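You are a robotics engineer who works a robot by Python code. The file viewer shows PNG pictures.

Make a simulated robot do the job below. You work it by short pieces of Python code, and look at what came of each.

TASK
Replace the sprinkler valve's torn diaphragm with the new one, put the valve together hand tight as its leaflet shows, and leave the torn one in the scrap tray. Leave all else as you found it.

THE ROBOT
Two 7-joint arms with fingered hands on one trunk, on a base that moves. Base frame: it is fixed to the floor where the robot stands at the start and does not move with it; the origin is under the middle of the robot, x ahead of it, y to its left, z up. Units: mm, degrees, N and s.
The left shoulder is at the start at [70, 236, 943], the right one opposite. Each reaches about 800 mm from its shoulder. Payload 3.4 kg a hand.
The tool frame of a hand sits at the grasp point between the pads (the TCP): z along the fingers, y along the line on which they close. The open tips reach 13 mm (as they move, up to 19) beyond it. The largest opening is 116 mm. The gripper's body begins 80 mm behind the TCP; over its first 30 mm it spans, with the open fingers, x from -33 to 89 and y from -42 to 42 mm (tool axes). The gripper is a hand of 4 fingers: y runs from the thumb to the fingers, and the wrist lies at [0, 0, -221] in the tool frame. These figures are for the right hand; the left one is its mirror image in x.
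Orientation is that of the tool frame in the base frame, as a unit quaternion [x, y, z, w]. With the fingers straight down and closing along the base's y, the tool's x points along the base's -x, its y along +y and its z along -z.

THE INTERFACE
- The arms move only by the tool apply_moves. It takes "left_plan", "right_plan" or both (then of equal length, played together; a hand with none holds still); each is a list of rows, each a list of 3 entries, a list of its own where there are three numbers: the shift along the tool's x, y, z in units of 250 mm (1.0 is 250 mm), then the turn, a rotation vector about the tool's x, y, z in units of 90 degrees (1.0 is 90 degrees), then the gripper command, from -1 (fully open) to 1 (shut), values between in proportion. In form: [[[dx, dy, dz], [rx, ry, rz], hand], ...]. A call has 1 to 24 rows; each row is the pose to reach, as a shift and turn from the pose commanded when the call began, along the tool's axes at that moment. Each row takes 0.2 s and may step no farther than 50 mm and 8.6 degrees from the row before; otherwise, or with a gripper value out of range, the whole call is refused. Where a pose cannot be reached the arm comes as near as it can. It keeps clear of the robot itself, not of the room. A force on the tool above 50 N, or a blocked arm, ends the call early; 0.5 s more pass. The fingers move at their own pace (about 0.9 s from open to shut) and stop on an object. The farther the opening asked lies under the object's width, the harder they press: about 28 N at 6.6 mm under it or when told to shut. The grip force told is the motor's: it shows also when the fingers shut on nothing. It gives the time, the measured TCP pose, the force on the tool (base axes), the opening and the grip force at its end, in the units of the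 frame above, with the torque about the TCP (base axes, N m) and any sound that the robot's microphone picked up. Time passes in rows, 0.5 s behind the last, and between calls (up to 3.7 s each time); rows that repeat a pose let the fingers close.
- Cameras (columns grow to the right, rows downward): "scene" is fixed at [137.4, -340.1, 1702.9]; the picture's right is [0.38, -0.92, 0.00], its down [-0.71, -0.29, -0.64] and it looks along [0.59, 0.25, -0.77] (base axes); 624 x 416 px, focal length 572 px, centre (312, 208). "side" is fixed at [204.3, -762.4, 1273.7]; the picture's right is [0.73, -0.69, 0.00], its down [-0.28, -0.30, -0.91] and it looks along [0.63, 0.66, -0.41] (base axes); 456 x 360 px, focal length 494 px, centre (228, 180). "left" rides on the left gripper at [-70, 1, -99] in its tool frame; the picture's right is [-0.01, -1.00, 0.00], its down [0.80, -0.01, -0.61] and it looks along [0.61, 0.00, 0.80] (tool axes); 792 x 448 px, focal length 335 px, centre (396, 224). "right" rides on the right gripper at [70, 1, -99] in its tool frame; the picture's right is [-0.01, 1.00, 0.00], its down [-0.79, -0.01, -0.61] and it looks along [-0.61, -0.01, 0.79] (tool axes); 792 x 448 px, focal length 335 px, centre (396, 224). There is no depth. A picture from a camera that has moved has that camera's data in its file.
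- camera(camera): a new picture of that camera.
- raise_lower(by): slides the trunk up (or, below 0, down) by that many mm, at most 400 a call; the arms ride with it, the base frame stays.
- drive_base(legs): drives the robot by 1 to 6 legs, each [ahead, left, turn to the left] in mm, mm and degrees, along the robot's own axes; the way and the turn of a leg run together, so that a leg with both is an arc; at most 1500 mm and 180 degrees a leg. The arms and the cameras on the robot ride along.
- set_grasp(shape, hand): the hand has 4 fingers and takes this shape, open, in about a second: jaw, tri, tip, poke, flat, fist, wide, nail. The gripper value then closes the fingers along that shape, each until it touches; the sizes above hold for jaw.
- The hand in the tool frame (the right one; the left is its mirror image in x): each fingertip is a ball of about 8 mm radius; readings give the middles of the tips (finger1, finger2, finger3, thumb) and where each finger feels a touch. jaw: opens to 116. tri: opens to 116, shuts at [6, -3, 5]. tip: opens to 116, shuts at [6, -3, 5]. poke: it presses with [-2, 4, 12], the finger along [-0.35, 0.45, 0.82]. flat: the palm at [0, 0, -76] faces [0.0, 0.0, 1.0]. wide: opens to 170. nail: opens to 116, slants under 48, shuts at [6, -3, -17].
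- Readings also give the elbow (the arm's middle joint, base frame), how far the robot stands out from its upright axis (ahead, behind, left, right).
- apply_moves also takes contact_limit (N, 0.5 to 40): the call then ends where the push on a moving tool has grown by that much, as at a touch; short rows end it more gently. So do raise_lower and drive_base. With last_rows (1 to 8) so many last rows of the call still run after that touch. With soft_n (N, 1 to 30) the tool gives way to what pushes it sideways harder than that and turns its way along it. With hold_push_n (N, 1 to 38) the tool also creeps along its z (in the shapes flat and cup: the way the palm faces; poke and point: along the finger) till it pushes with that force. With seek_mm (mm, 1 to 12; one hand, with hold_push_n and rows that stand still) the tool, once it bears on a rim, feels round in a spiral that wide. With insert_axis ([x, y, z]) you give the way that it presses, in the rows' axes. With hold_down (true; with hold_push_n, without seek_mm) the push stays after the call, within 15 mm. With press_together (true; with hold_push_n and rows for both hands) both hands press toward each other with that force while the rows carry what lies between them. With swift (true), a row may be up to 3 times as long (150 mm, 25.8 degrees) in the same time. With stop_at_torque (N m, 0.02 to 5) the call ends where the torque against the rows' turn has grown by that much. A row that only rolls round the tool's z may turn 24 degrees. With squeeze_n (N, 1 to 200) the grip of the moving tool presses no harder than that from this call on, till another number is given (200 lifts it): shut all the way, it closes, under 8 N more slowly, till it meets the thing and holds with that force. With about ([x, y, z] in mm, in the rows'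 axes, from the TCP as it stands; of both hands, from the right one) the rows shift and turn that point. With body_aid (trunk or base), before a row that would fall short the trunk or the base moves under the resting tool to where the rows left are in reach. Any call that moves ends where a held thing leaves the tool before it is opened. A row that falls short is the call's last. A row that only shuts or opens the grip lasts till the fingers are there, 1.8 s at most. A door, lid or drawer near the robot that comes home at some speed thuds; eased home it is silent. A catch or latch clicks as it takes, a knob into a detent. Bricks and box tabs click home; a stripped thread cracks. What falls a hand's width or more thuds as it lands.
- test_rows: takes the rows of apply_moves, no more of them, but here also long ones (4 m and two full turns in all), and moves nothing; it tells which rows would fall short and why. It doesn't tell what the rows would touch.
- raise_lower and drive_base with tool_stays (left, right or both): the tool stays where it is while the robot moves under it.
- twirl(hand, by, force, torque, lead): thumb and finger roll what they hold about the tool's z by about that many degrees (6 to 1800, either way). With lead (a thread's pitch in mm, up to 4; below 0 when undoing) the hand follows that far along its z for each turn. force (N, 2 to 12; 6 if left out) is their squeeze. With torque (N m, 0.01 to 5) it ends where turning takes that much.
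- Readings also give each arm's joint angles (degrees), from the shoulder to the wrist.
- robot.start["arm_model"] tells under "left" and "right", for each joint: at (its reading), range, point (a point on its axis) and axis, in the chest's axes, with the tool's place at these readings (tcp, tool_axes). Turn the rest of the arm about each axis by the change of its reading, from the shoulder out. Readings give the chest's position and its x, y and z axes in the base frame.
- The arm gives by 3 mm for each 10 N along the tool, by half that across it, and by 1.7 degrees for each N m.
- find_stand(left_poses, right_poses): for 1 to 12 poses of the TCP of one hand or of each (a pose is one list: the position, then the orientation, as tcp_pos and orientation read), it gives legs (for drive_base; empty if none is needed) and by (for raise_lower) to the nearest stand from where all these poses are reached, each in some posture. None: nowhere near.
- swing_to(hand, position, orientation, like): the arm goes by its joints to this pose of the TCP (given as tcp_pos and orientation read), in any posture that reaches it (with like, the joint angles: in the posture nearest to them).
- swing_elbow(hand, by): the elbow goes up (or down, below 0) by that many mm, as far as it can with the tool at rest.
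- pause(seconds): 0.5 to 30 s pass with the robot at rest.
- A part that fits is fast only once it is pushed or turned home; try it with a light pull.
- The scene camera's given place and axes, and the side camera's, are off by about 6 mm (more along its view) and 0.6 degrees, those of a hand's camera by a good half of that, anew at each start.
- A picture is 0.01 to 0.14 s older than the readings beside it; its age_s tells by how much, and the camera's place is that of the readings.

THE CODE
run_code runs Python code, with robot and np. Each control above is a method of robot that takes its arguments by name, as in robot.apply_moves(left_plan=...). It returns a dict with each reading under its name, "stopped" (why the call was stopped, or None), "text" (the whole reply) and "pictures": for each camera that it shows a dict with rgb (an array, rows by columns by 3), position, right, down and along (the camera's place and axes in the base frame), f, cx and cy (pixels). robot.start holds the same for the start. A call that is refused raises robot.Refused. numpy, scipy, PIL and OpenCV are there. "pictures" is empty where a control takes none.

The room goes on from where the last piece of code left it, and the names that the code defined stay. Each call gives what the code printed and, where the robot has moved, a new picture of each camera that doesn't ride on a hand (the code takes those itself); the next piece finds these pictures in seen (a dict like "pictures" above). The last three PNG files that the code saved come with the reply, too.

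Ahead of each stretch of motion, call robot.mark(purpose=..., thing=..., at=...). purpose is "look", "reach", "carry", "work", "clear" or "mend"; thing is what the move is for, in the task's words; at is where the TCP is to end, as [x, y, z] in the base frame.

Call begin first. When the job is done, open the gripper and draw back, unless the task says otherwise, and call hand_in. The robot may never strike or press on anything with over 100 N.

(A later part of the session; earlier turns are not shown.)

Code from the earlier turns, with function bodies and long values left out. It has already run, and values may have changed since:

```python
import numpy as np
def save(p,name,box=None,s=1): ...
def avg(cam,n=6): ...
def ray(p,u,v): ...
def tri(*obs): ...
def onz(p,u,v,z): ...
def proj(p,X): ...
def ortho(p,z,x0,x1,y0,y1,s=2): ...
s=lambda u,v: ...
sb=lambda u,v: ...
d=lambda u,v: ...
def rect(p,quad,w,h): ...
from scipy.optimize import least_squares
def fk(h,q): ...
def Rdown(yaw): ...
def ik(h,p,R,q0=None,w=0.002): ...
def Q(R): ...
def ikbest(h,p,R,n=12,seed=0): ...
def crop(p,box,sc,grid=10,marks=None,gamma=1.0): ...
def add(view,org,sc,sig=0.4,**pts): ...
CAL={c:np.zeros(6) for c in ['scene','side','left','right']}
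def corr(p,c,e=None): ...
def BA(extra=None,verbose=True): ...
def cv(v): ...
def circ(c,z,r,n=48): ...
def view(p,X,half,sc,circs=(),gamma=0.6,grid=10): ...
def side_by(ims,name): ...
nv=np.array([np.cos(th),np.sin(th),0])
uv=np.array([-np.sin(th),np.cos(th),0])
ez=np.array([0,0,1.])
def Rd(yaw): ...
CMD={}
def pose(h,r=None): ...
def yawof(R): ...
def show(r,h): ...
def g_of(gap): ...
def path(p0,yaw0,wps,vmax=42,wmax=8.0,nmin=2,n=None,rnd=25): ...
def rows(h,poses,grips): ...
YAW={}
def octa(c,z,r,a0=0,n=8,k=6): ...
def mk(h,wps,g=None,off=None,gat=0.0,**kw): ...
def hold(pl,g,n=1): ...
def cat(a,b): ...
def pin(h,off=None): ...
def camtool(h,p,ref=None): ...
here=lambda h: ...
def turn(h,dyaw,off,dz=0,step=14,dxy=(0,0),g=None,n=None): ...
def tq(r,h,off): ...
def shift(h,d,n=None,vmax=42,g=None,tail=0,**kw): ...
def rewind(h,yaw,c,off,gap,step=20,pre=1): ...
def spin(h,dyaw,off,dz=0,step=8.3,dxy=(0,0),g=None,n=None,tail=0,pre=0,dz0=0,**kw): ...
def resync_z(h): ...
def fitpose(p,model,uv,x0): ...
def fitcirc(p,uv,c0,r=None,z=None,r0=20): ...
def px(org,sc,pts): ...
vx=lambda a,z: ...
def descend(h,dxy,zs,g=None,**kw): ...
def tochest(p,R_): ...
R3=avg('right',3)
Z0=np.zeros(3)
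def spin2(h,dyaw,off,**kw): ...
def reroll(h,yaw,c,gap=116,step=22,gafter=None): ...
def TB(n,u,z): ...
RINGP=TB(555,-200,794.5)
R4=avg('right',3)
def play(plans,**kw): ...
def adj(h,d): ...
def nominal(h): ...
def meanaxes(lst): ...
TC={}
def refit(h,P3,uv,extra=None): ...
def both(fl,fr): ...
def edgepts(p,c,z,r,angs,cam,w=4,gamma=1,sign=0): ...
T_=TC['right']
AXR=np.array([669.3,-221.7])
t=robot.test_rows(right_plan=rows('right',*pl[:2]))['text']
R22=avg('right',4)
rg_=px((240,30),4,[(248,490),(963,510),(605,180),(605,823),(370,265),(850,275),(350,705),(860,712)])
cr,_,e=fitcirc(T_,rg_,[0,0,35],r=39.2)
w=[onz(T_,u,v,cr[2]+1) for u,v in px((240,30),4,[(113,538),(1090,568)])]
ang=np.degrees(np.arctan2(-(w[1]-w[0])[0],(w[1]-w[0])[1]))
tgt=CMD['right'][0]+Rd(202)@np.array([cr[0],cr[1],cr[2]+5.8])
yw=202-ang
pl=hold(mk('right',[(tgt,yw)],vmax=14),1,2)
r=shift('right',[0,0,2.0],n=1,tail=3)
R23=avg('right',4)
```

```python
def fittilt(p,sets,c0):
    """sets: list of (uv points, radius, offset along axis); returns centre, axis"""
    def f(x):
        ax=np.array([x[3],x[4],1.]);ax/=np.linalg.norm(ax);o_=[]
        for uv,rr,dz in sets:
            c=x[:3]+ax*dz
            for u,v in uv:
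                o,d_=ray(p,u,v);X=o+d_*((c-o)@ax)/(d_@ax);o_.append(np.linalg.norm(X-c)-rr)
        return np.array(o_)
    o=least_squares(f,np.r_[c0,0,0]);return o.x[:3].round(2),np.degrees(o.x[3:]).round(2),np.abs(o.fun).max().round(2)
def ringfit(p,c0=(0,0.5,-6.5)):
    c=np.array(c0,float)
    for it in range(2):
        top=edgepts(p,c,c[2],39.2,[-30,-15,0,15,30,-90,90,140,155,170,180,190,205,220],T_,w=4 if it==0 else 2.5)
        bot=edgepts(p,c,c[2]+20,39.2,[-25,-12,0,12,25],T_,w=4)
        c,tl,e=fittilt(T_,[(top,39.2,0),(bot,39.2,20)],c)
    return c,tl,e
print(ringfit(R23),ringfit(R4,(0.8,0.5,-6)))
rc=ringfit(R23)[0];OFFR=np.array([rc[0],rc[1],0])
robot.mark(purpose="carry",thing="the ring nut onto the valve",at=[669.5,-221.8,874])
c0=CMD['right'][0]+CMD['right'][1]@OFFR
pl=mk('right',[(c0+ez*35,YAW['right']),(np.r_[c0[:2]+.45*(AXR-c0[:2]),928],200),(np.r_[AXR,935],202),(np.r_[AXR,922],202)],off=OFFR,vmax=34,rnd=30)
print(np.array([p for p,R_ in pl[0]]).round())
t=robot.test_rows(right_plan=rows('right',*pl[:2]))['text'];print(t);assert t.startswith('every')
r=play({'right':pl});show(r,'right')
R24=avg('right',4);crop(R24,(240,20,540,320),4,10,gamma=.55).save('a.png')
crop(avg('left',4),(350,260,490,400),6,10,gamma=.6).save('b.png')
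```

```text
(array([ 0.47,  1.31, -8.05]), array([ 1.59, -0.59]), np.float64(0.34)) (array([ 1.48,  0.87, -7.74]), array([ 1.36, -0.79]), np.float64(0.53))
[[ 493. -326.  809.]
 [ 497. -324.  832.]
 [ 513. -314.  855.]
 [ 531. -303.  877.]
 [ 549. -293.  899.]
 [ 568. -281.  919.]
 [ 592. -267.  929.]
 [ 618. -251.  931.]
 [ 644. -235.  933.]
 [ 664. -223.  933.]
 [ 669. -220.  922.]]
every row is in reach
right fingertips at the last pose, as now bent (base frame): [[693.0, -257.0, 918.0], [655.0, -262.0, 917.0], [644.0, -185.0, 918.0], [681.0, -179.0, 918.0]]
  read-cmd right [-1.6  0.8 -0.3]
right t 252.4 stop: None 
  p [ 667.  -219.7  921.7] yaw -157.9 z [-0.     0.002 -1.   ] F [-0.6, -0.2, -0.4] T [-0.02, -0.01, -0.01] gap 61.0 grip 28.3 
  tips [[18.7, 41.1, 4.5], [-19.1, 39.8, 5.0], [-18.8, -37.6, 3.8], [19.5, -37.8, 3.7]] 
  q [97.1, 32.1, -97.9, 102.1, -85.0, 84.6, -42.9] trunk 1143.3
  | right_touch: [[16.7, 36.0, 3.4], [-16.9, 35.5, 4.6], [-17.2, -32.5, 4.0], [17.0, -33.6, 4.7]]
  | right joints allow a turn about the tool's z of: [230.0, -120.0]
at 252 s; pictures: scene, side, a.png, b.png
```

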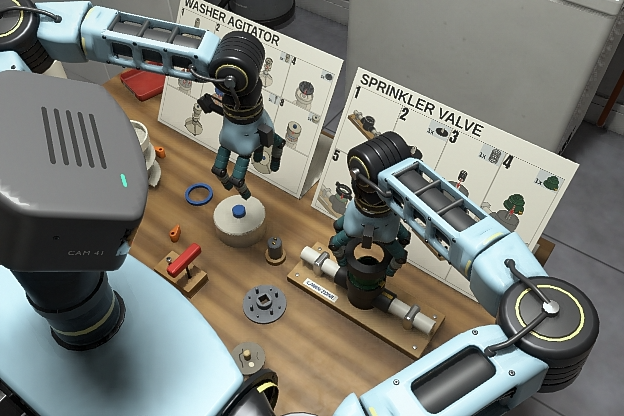

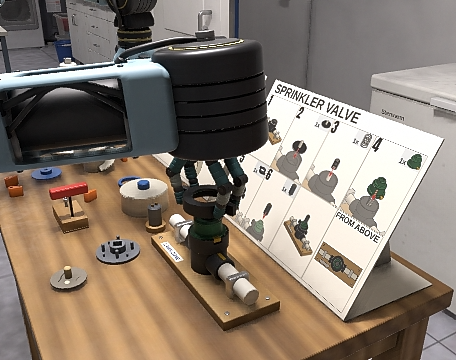

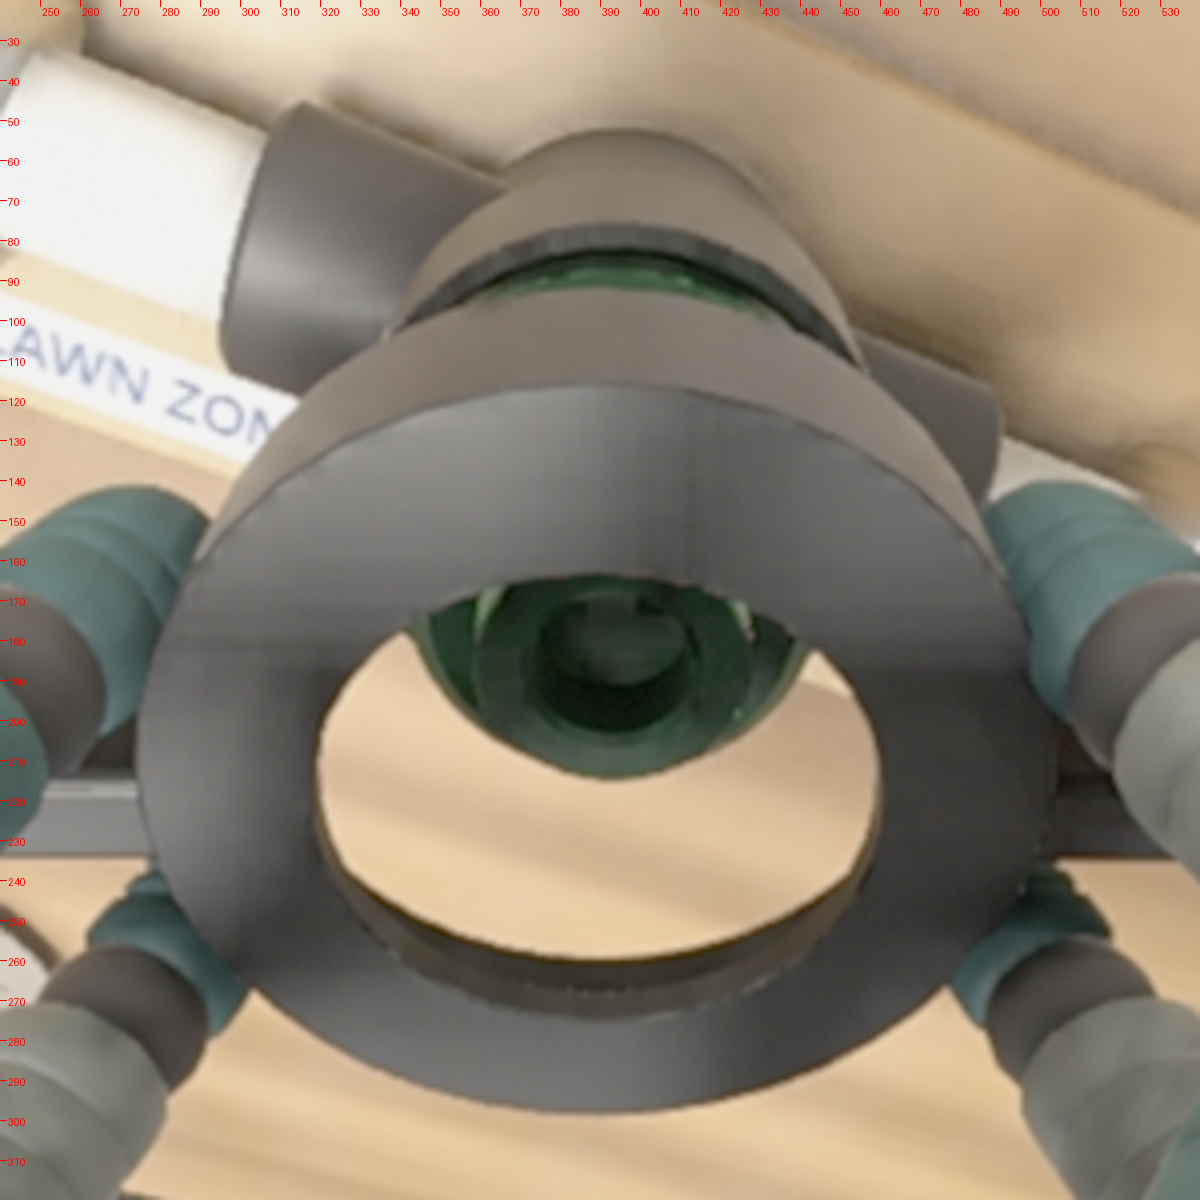

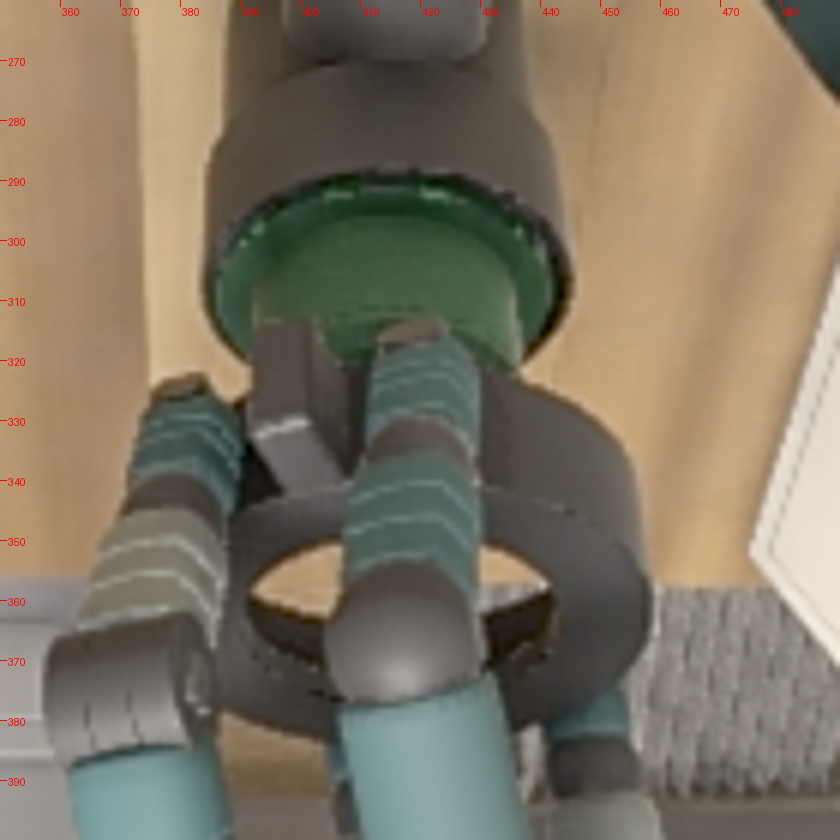

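```python
print('threaded',ringfit(R3,(0,0,-7)),'now',ringfit(R24,(0.4,1.3,-8)))
bs=px((240,20),4,[(474,670),(750,670),(612,781),(510,745),(712,745)])
print('boss',fitcirc(T_,bs,[0,1,21],z=21,r0=14.3),fitcirc(T_,bs,[0,1,21],z=21,r=14.3))
rim=px((240,20),4,[(620,222),(390,332),(862,365),(480,260),(770,265)])
print('rim',fitcirc(T_,rim,[0,1,57],z=56.5,r=33.6),fitcirc(T_,rim,[0,1,57],r=33.6))
bs=px((200,40),3.5,[(470,870),(828,870),(648,990),(648,752)]);print('R3 boss',fitcirc(T_,bs,[0,0,-36],r=14.3))
```

```text
threaded (array([-0.01,  0.09, -6.58]), array([0.91, 0.11]), np.float64(1.41)) now (array([ 0.98,  1.37, -8.53]), array([ 1.9 , -0.85]), np.float64(0.76))
boss (array([-1.09,  2.22, 21.  ]), np.float64(14.48), np.float64(0.15)) (array([-1.31,  2.22, 21.  ]), 14.3, np.float64(0.2))
rim (array([ 0.87,  2.86, 56.5 ]), 33.6, np.float64(0.33)) (array([ 1.45,  2.82, 53.58]), 33.6, np.float64(0.28))
R3 boss (array([ -0.56,   0.4 , -36.29]), 14.3, np.float64(0.09))
at 252 s; pictures: none, as the robot has not moved
```

```python
d3=Rd(202)@np.array([-0.4,1.1,0])
r=descend('right',d3[:2],[5,10,15,20,25,29,33,36.5,39.5,42,44.5,46.5,48,49.3,50.4,51.4,52.4,53.4],contact_limit=4)
R25=avg('right',4);crop(R25,(200,40,600,340),3,20,gamma=.55).save('a.png')
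crop(avg('left',4),(350,240,490,380),6,10,gamma=.6).save('b.png')
```

```text
cmd now [ 668.4 -221.6  873.3  202. ]
right t 256.4 stop: stopped in row 17 (right hand): the force on the tool changed by as much as was asked; the commanded pose now lies on the row's line, as far along as the tool got 
  p [ 669.  -220.1  873.3] yaw -157.8 z [-0.003 -0.008 -1.   ] F [-0.1, 1.2, -0.9] T [-0.05, 0.07, -0.02] gap 60.6 grip 28.4 
  tips [[18.7, 41.1, 4.5], [-19.1, 39.8, 5.0], [-18.8, -37.6, 3.8], [19.5, -37.8, 3.7]] 
  q [92.4, 31.3, -101.1, 101.1, -90.1, 80.3, -42.7] trunk 1143.3
  | right_touch: [[17.5, 35.5, 3.4], [-17.2, 36.3, 4.3], [-17.3, -34.5, 3.9], [17.0, -34.1, 4.2]]
  | right joints allow a turn about the tool's z of: [210.0, -120.0]
  | stopped in row 17 (right hand): the force on the tool changed by as much as was asked; the commanded pose now lies on the row's line, as far along as the tool got
at 256 s; pictures: scene, side, a.png, b.png
```

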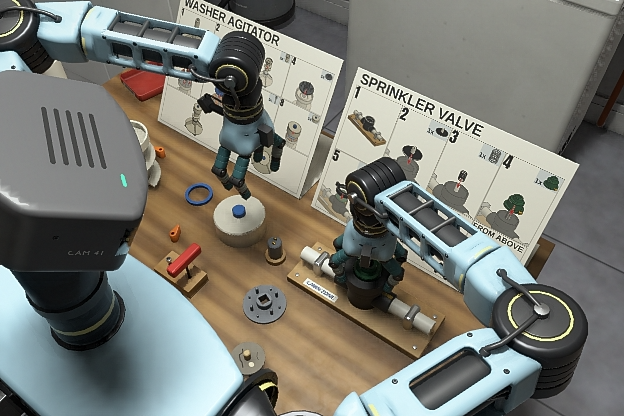

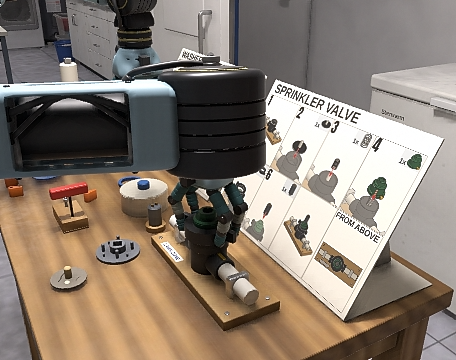

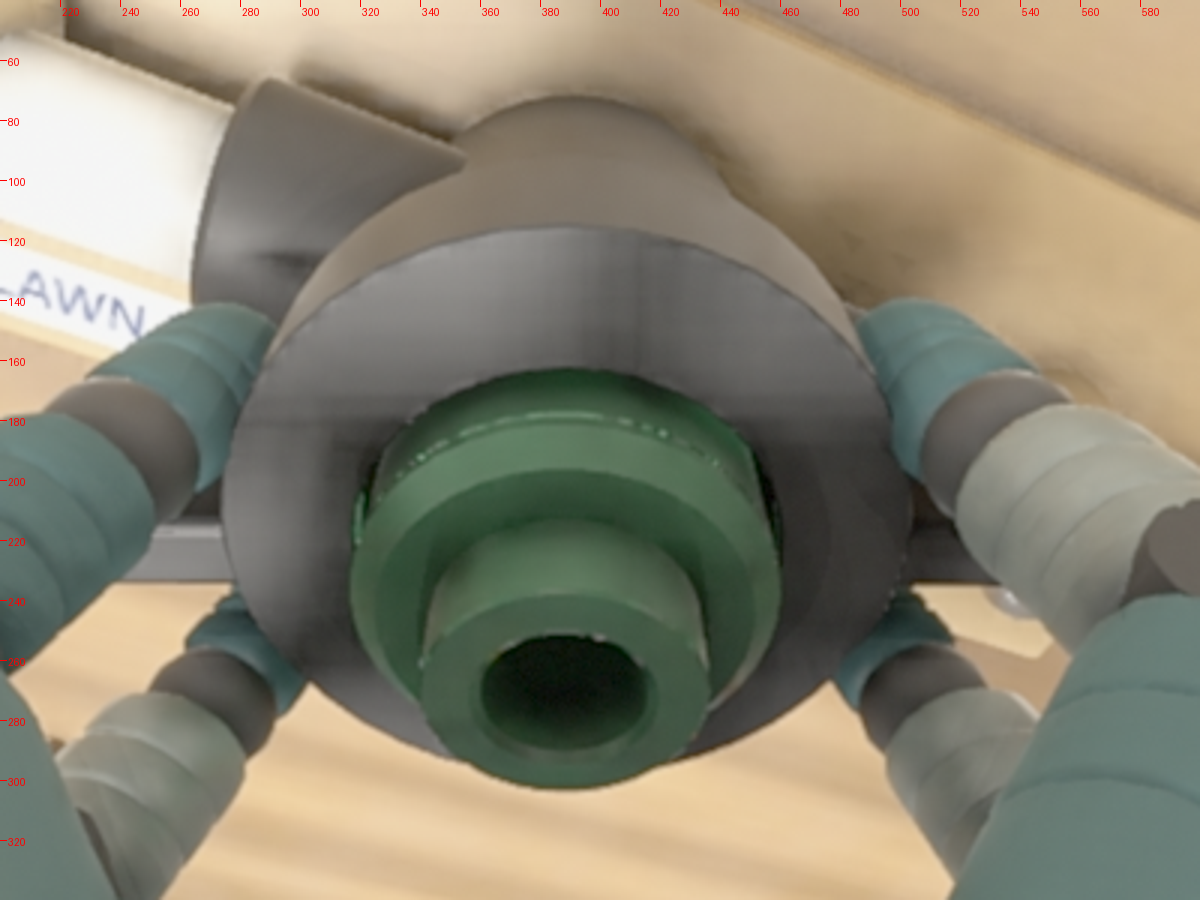

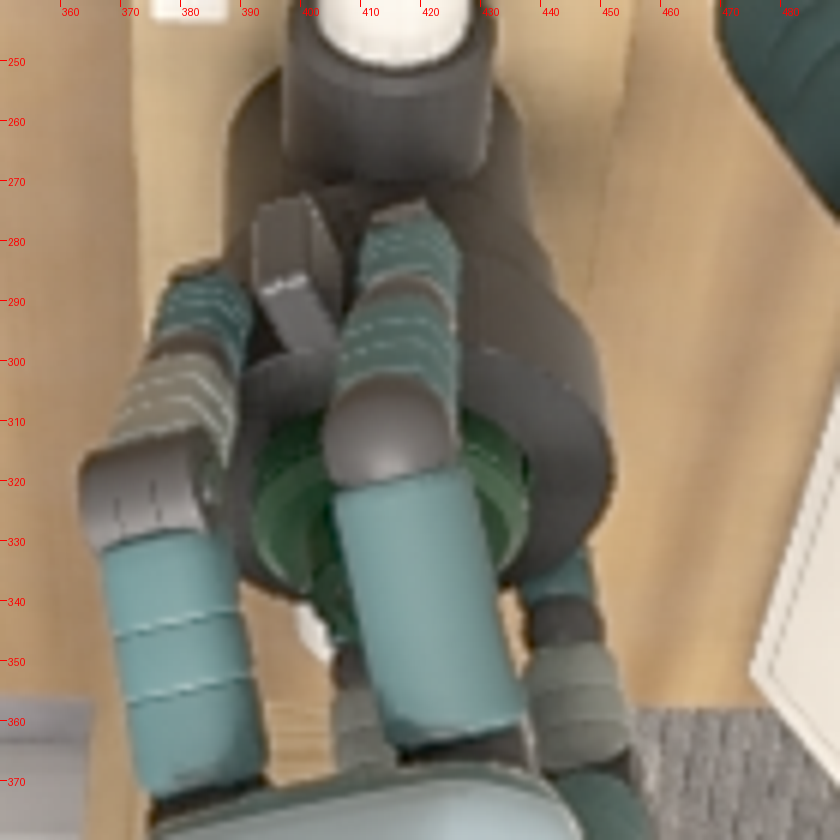

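```python
robot.mark(purpose="work",thing="screw the ring nut on hand tight",at=[669.5,-221.8,864.5])
OFFR=np.array([0.4,1.2,0])
r=spin2('right',-80,OFFR,dz=-0.67,dz0=-1.8,tail=2,stop_at_torque=0.5)
R26=avg('right',4);crop(R26,(200,40,600,340),3,20,gamma=.55).save('a.png')
```

```text
read-cmd right [0.7 2.  0.6]
right t 259.0 stop: None 
  p [ 670.7 -220.   871.4] yaw 122.2 z [-0.006  0.002 -1.   ] F [0.5, 0.3, 7.2] T [0.0, 0.07, 0.09] gap 61.1 grip 27.8 
  tips [[18.7, 39.8, 4.1], [-19.1, 39.8, 5.0], [-18.8, -37.6, 3.8], [19.5, -37.8, 3.7]] 
  q [91.1, 31.2, -100.1, 100.2, -90.6, 80.4, 36.6] trunk 1146.1
  | right_mean force: [1.45, -0.06, 6.82]
  | right_touch: [[17.2, 36.5, 4.1], [-16.5, 35.6, 3.9], [-16.5, -34.0, 4.2], [17.0, -33.7, 3.4]]
  | right joints allow a turn about the tool's z of: [130.0, -200.0]
  YAW 122.0 axis T [0.005 0.063 0.09 ] point [ 669.7 -220.8  871.4]
at 259 s; pictures: scene, side, a.png
```

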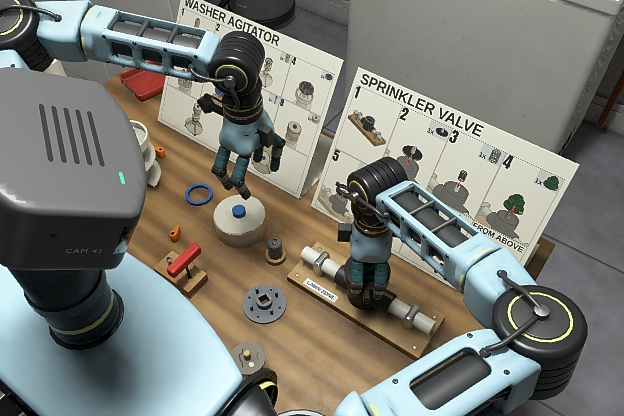

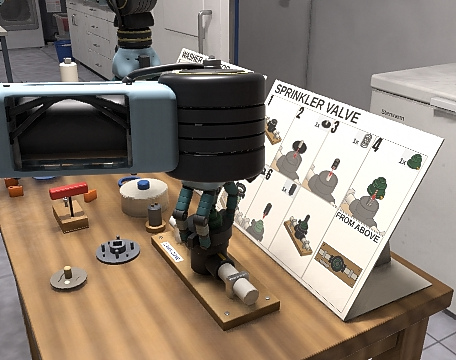

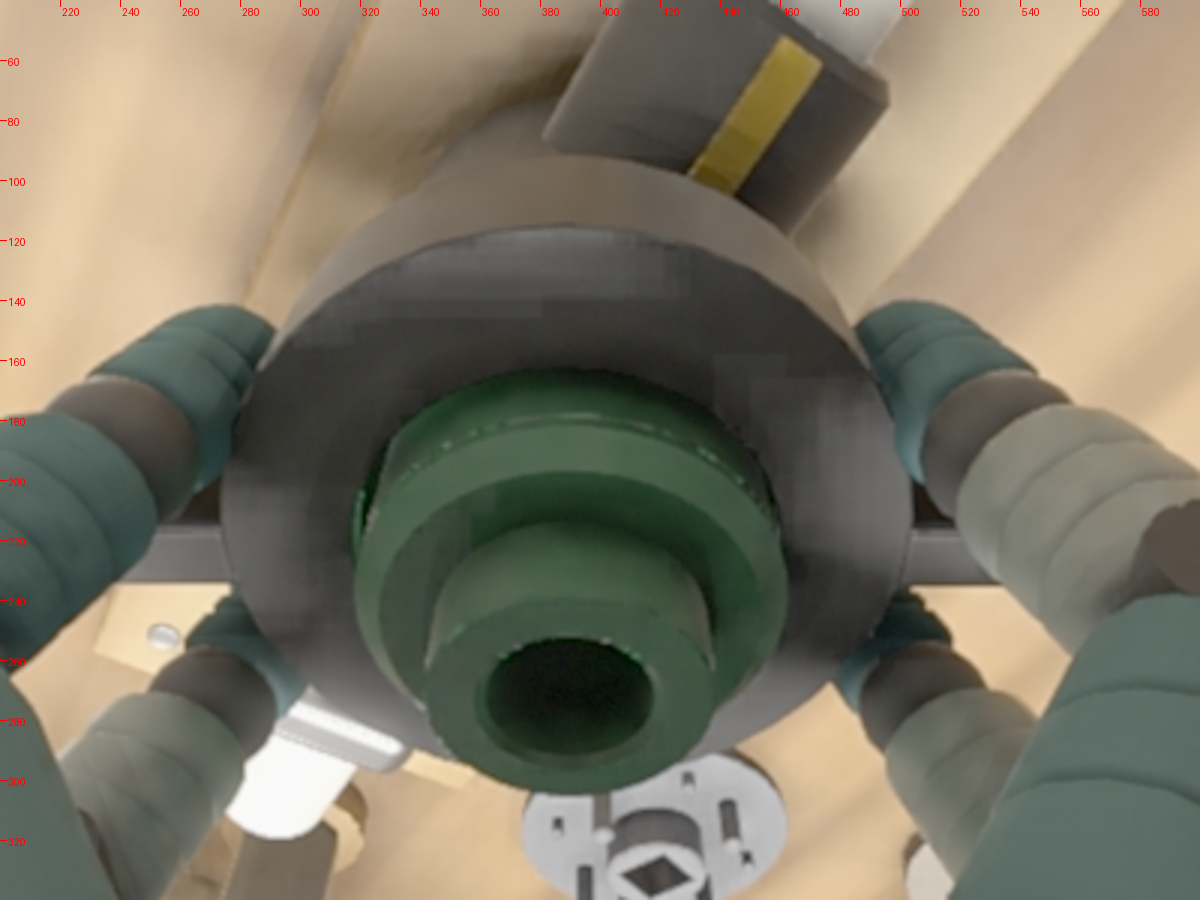

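```python
r=spin2('right',-127,OFFR,dz=-0.6,tail=2,stop_at_torque=0.5)
R27=avg('right',4);crop(R27,(200,40,600,340),3,20,gamma=.55).save('a.png')
def bossz(p,c0):
    c=np.array(c0,float)
    for it in range(2):
        e=edgepts(p,c,c[2],14.3,[100,115,130,150,170,190,210,230,245,260],T_,w=5 if it==0 else 2.5)
        c,_,er=fitcirc(T_,e,c,r=14.3)
    return c,er
for q in(R25,R26,R27): print(bossz(q,(-0.5,1.2,-29)),ringfit(q,(0.4,1.2,-8))[0])
print(bossz(R3,(-0.5,.3,-36)))
```

```text
read-cmd right [0.9 1.6 1.4]
right t 262.5 stop: None 
  p [ 669.9 -222.4  871.6] yaw -5.3 z [ 0.004  0.001 -1.   ] F [3.2, -0.3, 1.2] T [0.0, -0.01, 0.06] gap 61.0 grip 28.0 
  tips [[18.7, 39.8, 4.1], [-18.9, 39.3, 4.1], [-18.8, -37.6, 3.8], [18.0, -38.4, 3.9]] 
  q [91.1, 32.0, -100.2, 101.2, -91.3, 80.0, 164.3] trunk 1145.8
  | right_mean force: [3.16, 0.4, 1.27]
  | right_touch: [[16.7, 35.5, 4.3], [-16.4, 36.2, 4.3], [-16.7, -33.9, 4.0], [16.5, -34.2, 3.9]]
  | right joints allow a turn about the tool's z of: [10.0, -330.0]
  YAW -5.0 axis T [-0.002 -0.01   0.064] point [ 669.9 -221.1  871.6]
(array([  2.66,   1.29, -31.63]), np.float64(0.6)) [ 0.85  1.54 -8.21]
(array([  0.65,   1.64, -30.53]), np.float64(0.08)) [ 0.98  0.88 -8.46]
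(array([  4.61,   0.78, -33.92]), np.float64(0.72)) [ 0.81  1.12 -8.41]
(array([  0.1 ,   0.37, -36.75]), np.float64(0.07))
at 262 s; pictures: scene, side, a.png
```

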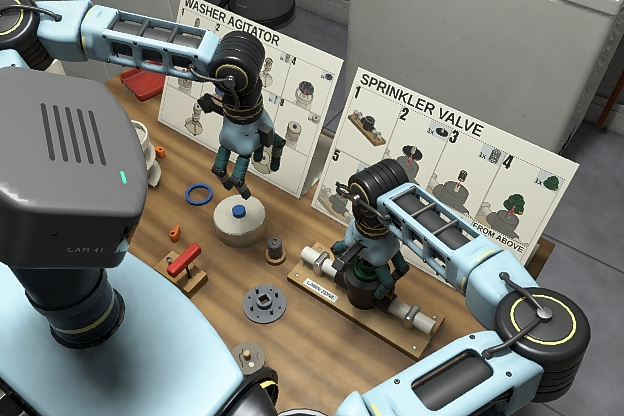

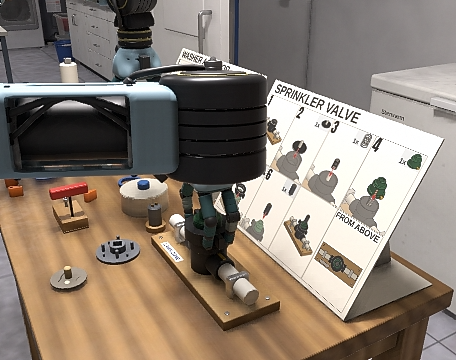

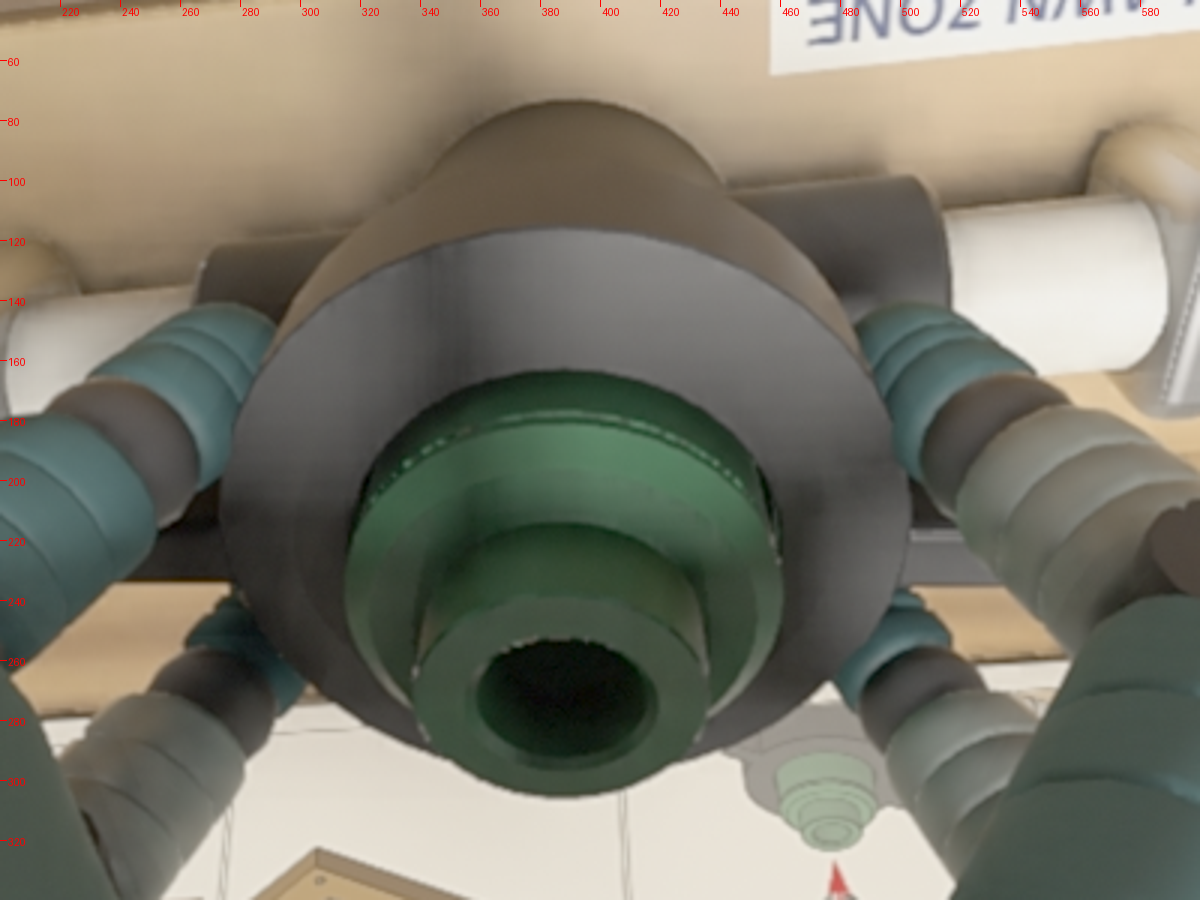

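```python
AXR=np.array([669.4,-221.8])
r=reroll('right',300,np.r_[AXR,871.0])
crop(avg('right',3),(200,40,600,340),2,20,gamma=.55).save('b.png')
r=spin('right',-150,Z0,dz=-1.25,dz0=-0.3,g=1,pre=1,step=13,tail=1,stop_at_torque=0.5)
if not r['stopped'] and abs(r['right_ft_force'][2])<9:
    r=spin('right',-155,Z0,dz=-1.3+np.clip(r['right_ft_force'][2]-2,-4,4)*0.15,step=13,tail=1,stop_at_torque=0.5)
crop(avg('right',3),(200,40,600,340),3,20,gamma=.55).save('a.png')
```

```text
read-cmd right [-0.2  0.7  0.4]
right t 267.8 stop: None 
  p [ 669.2 -221.1  871.4] yaw -59.7 z [ 0.002 -0.004 -1.   ] F [-0.7, 0.7, -0.1] T [0.0, -0.02, -0.02] gap 115.4 grip 0.1 
  tips [[18.9, 66.1, 4.6], [-19.1, 66.4, 5.4], [-19.0, -66.9, 5.7], [18.7, -65.6, 4.7]] 
  q [90.9, 31.5, -100.4, 100.9, -91.5, 80.1, -140.9] trunk 1147.3
  | right joints allow a turn about the tool's z of: [310.0, -30.0]
  read-cmd right [ 0.  -0.2 -0.9]
right t 273.1 stop: None 
  p [ 669.4 -222.   868.6] yaw 150.1 z [-0.004  0.001 -1.   ] F [5.4, -3.7, 0.8] T [0.01, 0.05, 0.08] gap 61.6 grip 28.0 
  tips [[18.8, 38.5, 5.0], [-18.3, 40.5, 4.9], [-19.6, -40.4, 5.5], [20.5, -39.1, 4.3]] 
  q [91.3, 31.4, -100.7, 100.7, -90.9, 80.0, 9.0] trunk 1145.4
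  | right_touch: [[15.2, 35.0, 5.8], [-17.3, 35.8, 4.5], [-15.8, -36.4, 4.6], [16.9, -34.7, 3.7]]
  | right joints allow a turn about the tool's z of: [160.0, -180.0]
  YAW 150.0 axis T [0.01 0.05 0.08] point [ 669.4 -222.   868.6]
  read-cmd right [-1.4  0.4 -0.6]
right t 276.7 stop: None 
  p [ 668.  -221.4  867.4] yaw -5.2 z [ 0.002 -0.    -1.   ] F [-1.5, -2.4, 0.6] T [0.0, -0.05, 0.1] gap 61.4 grip 28.1 
  tips [[18.8, 38.5, 5.0], [-18.9, 40.7, 4.9], [-19.6, -40.4, 5.5], [20.5, -39.1, 4.3]] 
  q [90.9, 31.6, -100.4, 101.0, -91.4, 79.9, 164.3] trunk 1143.3
  | right_touch: [[15.9, 34.7, 4.7], [-17.2, 36.4, 5.2], [-15.9, -36.7, 4.9], [17.1, -35.1, 3.9]]
  | right joints allow a turn about the tool's z of: [10.0, -330.0]
  YAW -5.0 axis T [ 0.   -0.05  0.1 ] point [ 668.  -221.4  867.4]
at 277 s; pictures: scene, side, b.png, a.png
```

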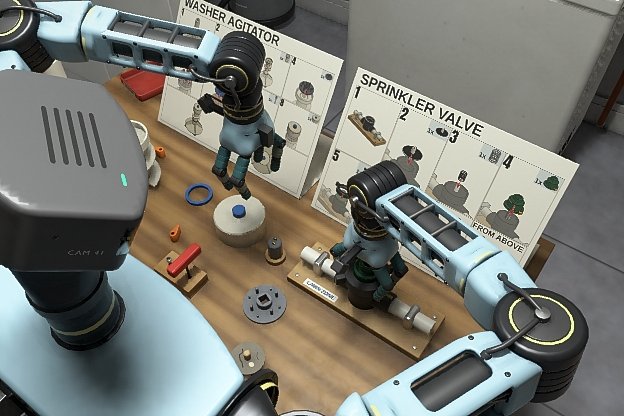

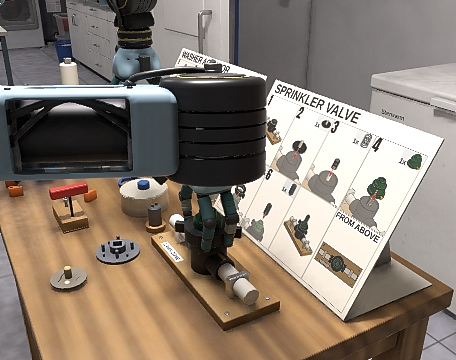

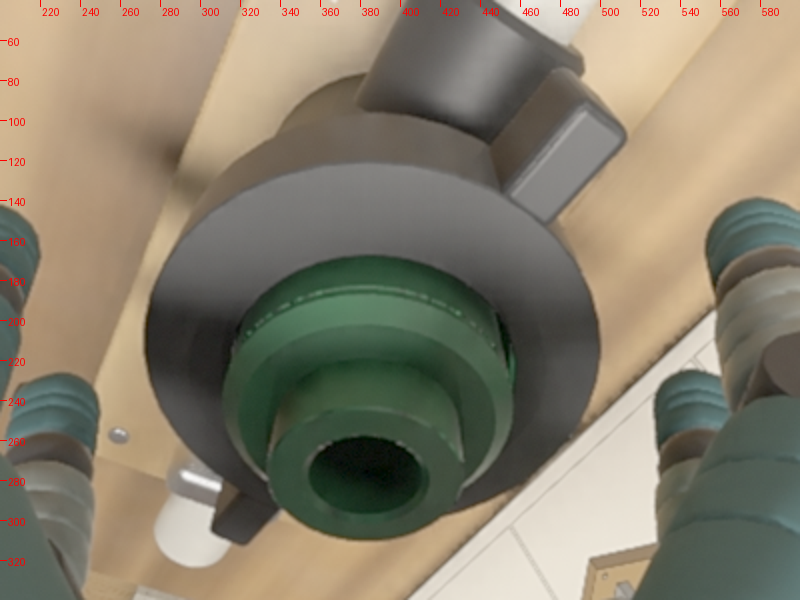

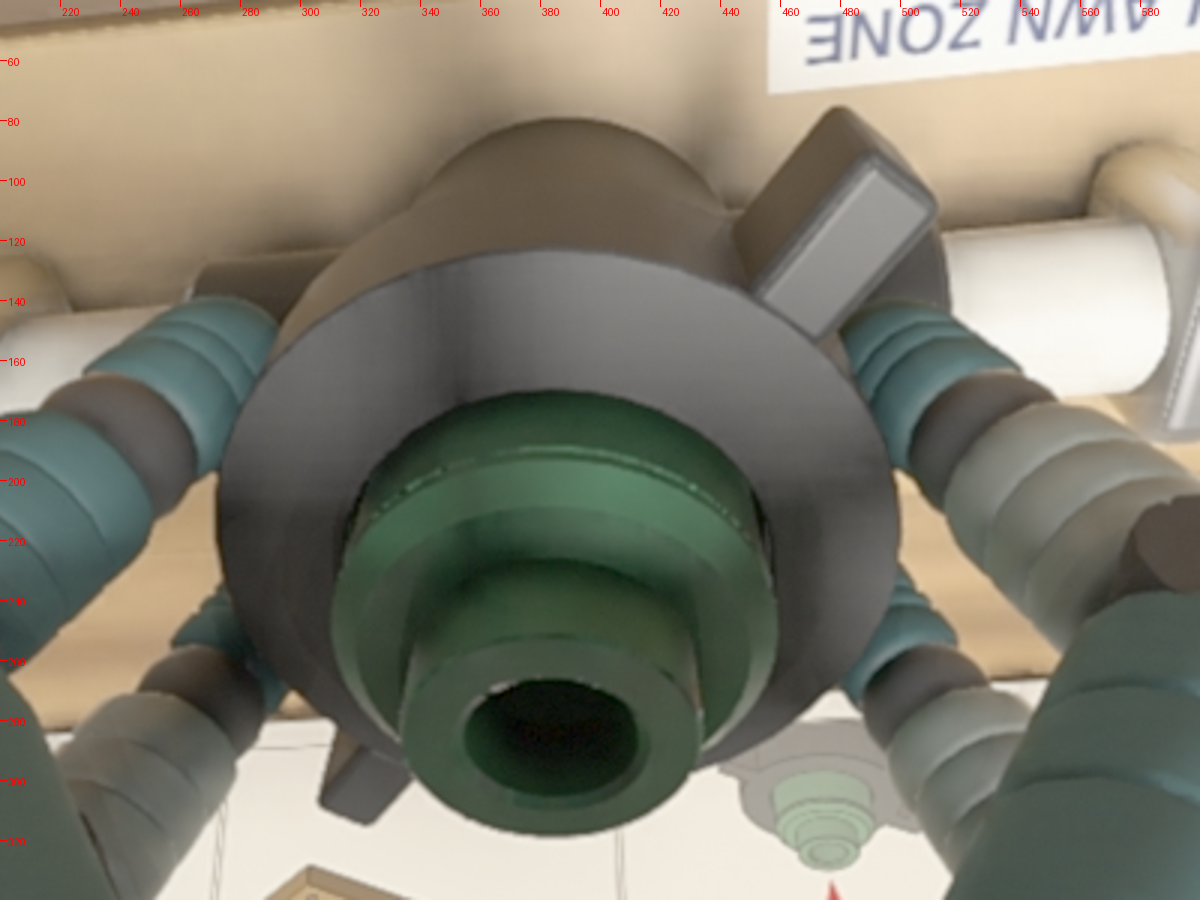

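```python
import inspect
robot.mark(purpose="work",thing="screw the ring nut on",at=[669.4,-221.8,866.0])
r=reroll('right',315,np.r_[AXR,868.7])
r=spin('right',-160,Z0,dz=-1.33,step=13,g=1,pre=1,stop_at_torque=0.5)
if not r['stopped']:
    r=spin('right',-160,Z0,dz=-1.33,step=13,g=1,stop_at_torque=0.5)
p=avg('right',3);save(p,'r.png')
```

```text
read-cmd right [-0.2  1.7 -0.4]
right t 281.8 stop: None 
  p [ 669.2 -220.1  868.3] yaw -45.1 z [-0.002  0.001 -1.   ] F [-0.6, 0.2, 0.2] T [-0.01, 0.02, -0.02] gap 115.9 grip 0.0 
  tips [[18.9, 66.1, 4.9], [-19.0, 66.1, 4.7], [-19.3, -65.9, 3.5], [19.0, -66.7, 5.5]] 
  q [90.8, 31.3, -100.8, 100.6, -91.3, 79.7, -155.8] trunk 1145.8
  | right joints allow a turn about the tool's z of: [330.0, -10.0]
  read-cmd right [ 0.2  0.1 -0.9]
right t 287.0 stop: None 
  p [ 669.6 -221.7  866.5] yaw 154.7 z [-0.003 -0.001 -1.   ] F [4.1, -3.6, 1.4] T [-0.01, 0.04, 0.09] gap 61.9 grip 27.9 
  tips [[18.8, 39.1, 4.9], [-19.2, 39.9, 4.8], [-18.6, -39.7, 5.1], [20.6, -39.1, 3.8]] 
  q [90.3, 31.4, -100.1, 100.6, -91.8, 80.2, 4.2] trunk 1144.8
  | right_touch: [[17.2, 35.0, 4.9], [-16.9, 36.1, 4.7], [-16.6, -35.8, 4.6], [17.3, -35.6, 4.1]]
  | right joints allow a turn about the tool's z of: [170.0, -170.0]
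  YAW 155.0 axis T [-0.01  0.04  0.09] point [ 669.6 -221.7  866.5]
  read-cmd right [-1.3  0.1 -1.3]
right t 290.3 stop: None 
  p [ 668.1 -221.7  864.7] yaw -5.0 z [-0.002  0.    -1.   ] F [-2.7, 0.6, 0.2] T [0.01, -0.09, 0.07] gap 61.9 grip 27.7 
  tips [[18.8, 39.1, 4.9], [-19.2, 39.9, 4.8], [-18.6, -39.7, 5.1], [20.6, -39.1, 3.8]] 
  q [89.3, 31.6, -99.7, 100.6, -92.5, 80.1, 164.1] trunk 1148.7
  | right_touch: [[16.1, 35.0, 4.5], [-17.2, 35.4, 5.1], [-16.4, -35.9, 4.9], [17.0, -35.1, 3.7]]
  | right joints allow a turn about the tool's z of: [10.0, -330.0]
  YAW -5.0 axis T [ 0.01 -0.09  0.07] point [ 668.1 -221.7  864.7]
at 290 s; pictures: scene, side, r.png
```

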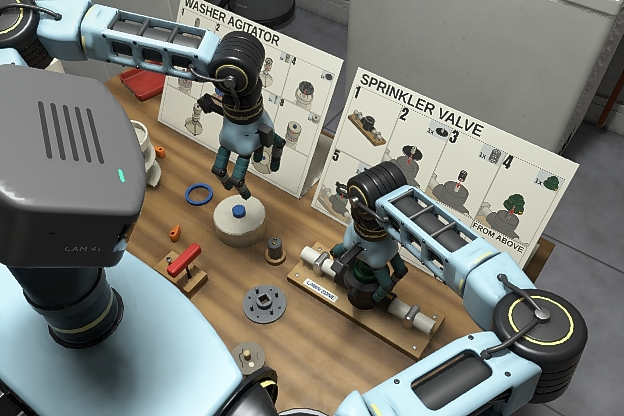

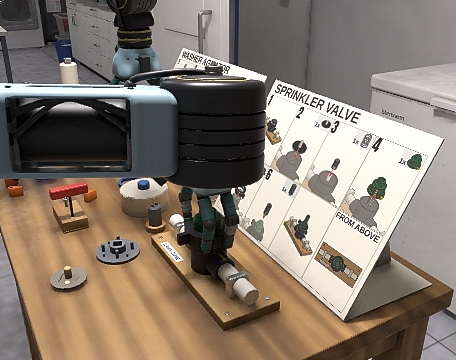

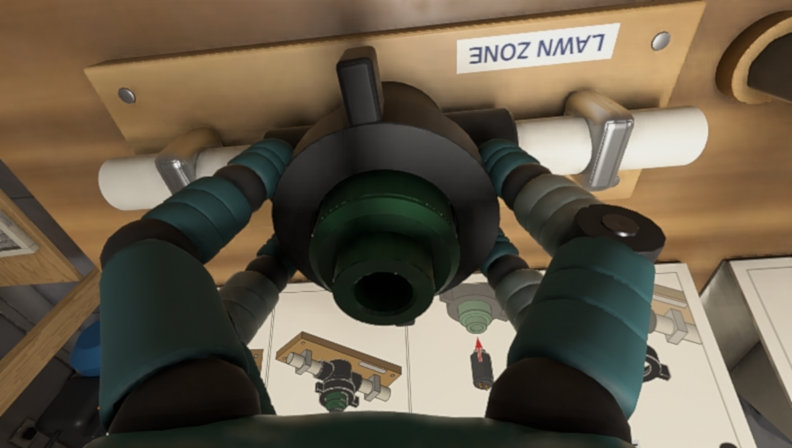

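```python
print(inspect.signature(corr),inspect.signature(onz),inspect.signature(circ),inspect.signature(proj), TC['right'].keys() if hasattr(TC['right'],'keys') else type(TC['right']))
print(CAL.keys())
pr=corr(p,CAL['right']) if 'right' in CAL else p
for z in (866,870,872):
    for uv_ in [(358,60),(364,122),(352,62),(372,58)]:
        X=onz(pr,uv_,z);d=X[:2]-AXR
        print(z,uv_,X.round(1),'r %.1f'%np.linalg.norm(d),'az(rel nv) %.1f'%np.degrees(np.arctan2(d@uv[:2],d@nv[:2])))
crop(p,(300,30,460,160),5,10,None,0.6).save('a.png')
```

```text
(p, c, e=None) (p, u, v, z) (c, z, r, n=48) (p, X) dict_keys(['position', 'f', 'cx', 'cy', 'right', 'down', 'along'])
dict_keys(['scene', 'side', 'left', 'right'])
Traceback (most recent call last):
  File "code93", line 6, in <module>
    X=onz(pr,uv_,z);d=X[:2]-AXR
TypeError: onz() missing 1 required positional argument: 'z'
at 290 s; pictures: none, as the robot has not moved
```

```python
for z in (866,870,872):
    for uv_ in [(358,60),(364,122)]:
        X=onz(pr,*uv_,z);d=X[:2]-AXR
        print(z,uv_,X.round(1),'r %.1f'%np.linalg.norm(d),'az(rel nv) %.1f'%np.degrees(np.arctan2(d@uv[:2],d@nv[:2])))
crop(p,(300,30,460,160),5,10,None,0.6).save('a.png')
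```

```text
866 (358, 60) [ 617.4 -211.8  866. ] r 53.0 az(rel nv) -177.3
866 (364, 122) [ 633.8 -216.8  866. ] r 35.9 az(rel nv) -174.4
870 (358, 60) [ 616.8 -211.2  870. ] r 53.7 az(rel nv) -177.8
870 (364, 122) [ 632.5 -216.   870. ] r 37.4 az(rel nv) -175.3
872 (358, 60) [ 616.4 -210.9  872. ] r 54.1 az(rel nv) -178.0
872 (364, 122) [ 631.9 -215.5  872. ] r 38.0 az(rel nv) -175.9
at 290 s; pictures: a.png
```

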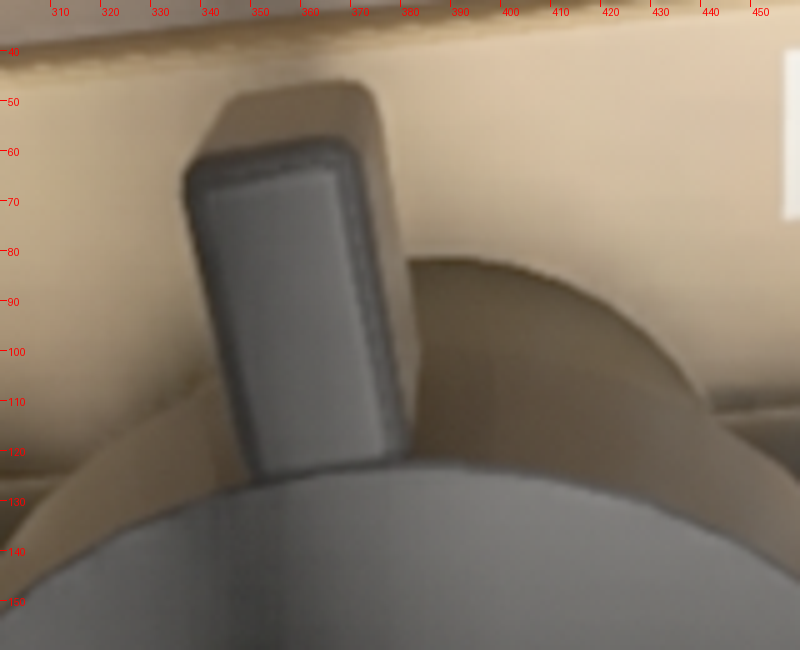

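```python
r=reroll('right',322,np.r_[AXR,866.2])
r=spin('right',-130,Z0,dz=-1.08,step=13,g=1,pre=1,stop_at_torque=0.5)
if not r['stopped']:
    r=spin('right',-120,Z0,dz=-1.0,step=11,g=1,stop_at_torque=0.4)
p=avg('right',3);save(p,'r.png')
```

```text
read-cmd right [ 0.5  1.3 -1.2]
right t 295.5 stop: None 
  p [ 669.9 -220.5  865. ] yaw -37.7 z [-0.001  0.003 -1.   ] F [0.5, 0.1, -0.3] T [0.02, 0.01, -0.01] gap 114.6 grip 0.1 
  tips [[18.3, 65.9, 3.9], [-19.5, 66.6, 4.4], [-18.8, -66.3, 5.1], [19.0, -65.5, 3.9]] 
  q [90.9, 31.2, -101.0, 100.5, -91.2, 79.4, -163.1] trunk 1146.5
  | right joints allow a turn about the tool's z of: [330.0, 0.0]
  read-cmd right [ 1.1 -0.9 -1.1]
right t 301.0 stop: None 
  p [ 670.5 -222.7  864. ] yaw -168.0 z [-0.    -0.004 -1.   ] F [1.6, -3.9, -0.8] T [0.05, 0.04, 0.08] gap 61.2 grip 27.7 
  tips [[19.3, 38.3, 4.6], [-19.0, 38.4, 4.8], [-18.8, -40.1, 5.6], [19.4, -39.0, 3.7]] 
  q [90.9, 31.2, -101.1, 100.7, -91.5, 79.5, -32.5] trunk 1145.7
  | right_touch: [[17.5, 35.3, 5.1], [-15.9, 35.2, 4.9], [-17.8, -35.7, 5.2], [17.6, -34.8, 3.7]]
  | right joints allow a turn about the tool's z of: [200.0, -130.0]
  YAW 192.0 axis T [0.05 0.04 0.08] point [ 670.5 -222.7  864. ]
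  read-cmd right [-0.2 -0.1 -0. ]
right t 304.2 stop: None 
  p [ 669.2 -221.9  864.1] yaw 72.0 z [ 0.  0. -1.] F [-1.1, -5.5, 2.0] T [0.0, 0.0, 0.07] gap 61.1 grip 28.4 
  tips [[19.3, 38.3, 4.6], [-19.3, 38.9, 3.9], [-18.8, -40.1, 5.6], [19.4, -39.0, 3.7]] 
  q [89.7, 31.3, -100.4, 100.3, -92.2, 79.7, 87.0] trunk 1148.3
  | right_touch: [[17.6, 35.5, 4.8], [-15.6, 35.3, 3.9], [-17.3, -35.8, 5.4], [16.5, -34.3, 4.1]]
  | right joints allow a turn about the tool's z of: [80.0, -250.0]
  YAW 72.0 axis T [0.   0.   0.07] point [ 669.2 -221.9  864.1]
at 304 s; pictures: scene, side, r.png
```

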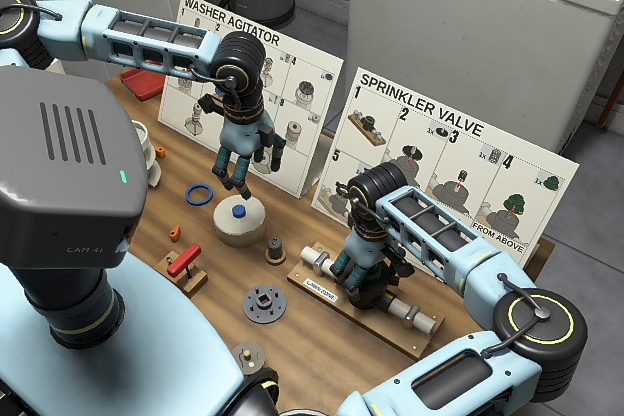

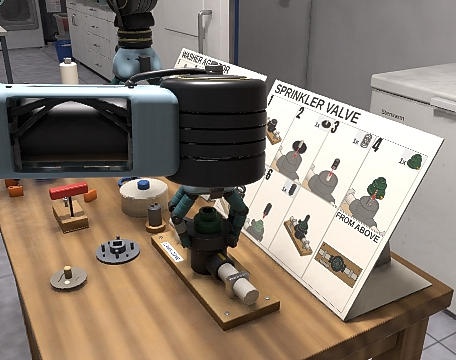

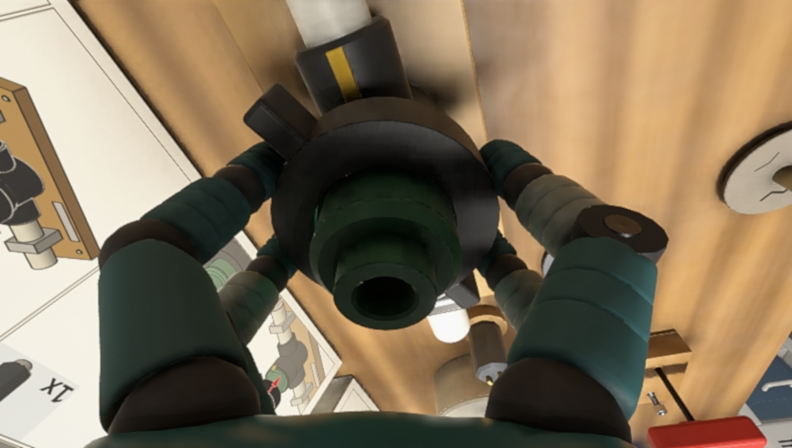

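```python
r=spin('right',-42,Z0,dz=-0.25,step=2.5,g=1,stop_at_torque=0.6)
p=avg('right',3);save(p,'r.png')
```

```text
cmd now [ 669.4 -221.8  863.9   38.8]
right t 308.6 stop: stopped in row 16 (right hand): the torque grew by the amount asked; the commanded pose is now the measured one 
  p [ 669.  -221.7  863.9] yaw 38.8 z [-0.002  0.002 -1.   ] F [0.9, -2.0, -0.2] T [-0.04, -0.06, 0.16] gap 61.1 grip 28.3 
  tips [[19.3, 38.3, 4.6], [-19.3, 38.9, 3.9], [-18.8, -40.1, 5.6], [19.4, -39.0, 3.7]] 
  q [88.9, 31.6, -99.5, 100.5, -92.8, 80.3, 120.2] trunk 1147.6
  | right_touch: [[16.8, 35.5, 5.2], [-16.1, 35.2, 3.5], [-17.0, -36.0, 4.6], [16.3, -34.9, 3.6]]
  | right joints allow a turn about the tool's z of: [50.0, -290.0]
  | stopped in row 16 (right hand): the torque grew by the amount asked; the commanded pose is now the measured one
  YAW 38.8 axis T [-0.04 -0.06  0.16] point [ 669.  -221.7  863.9]
at 309 s; pictures: scene, side, r.png
```

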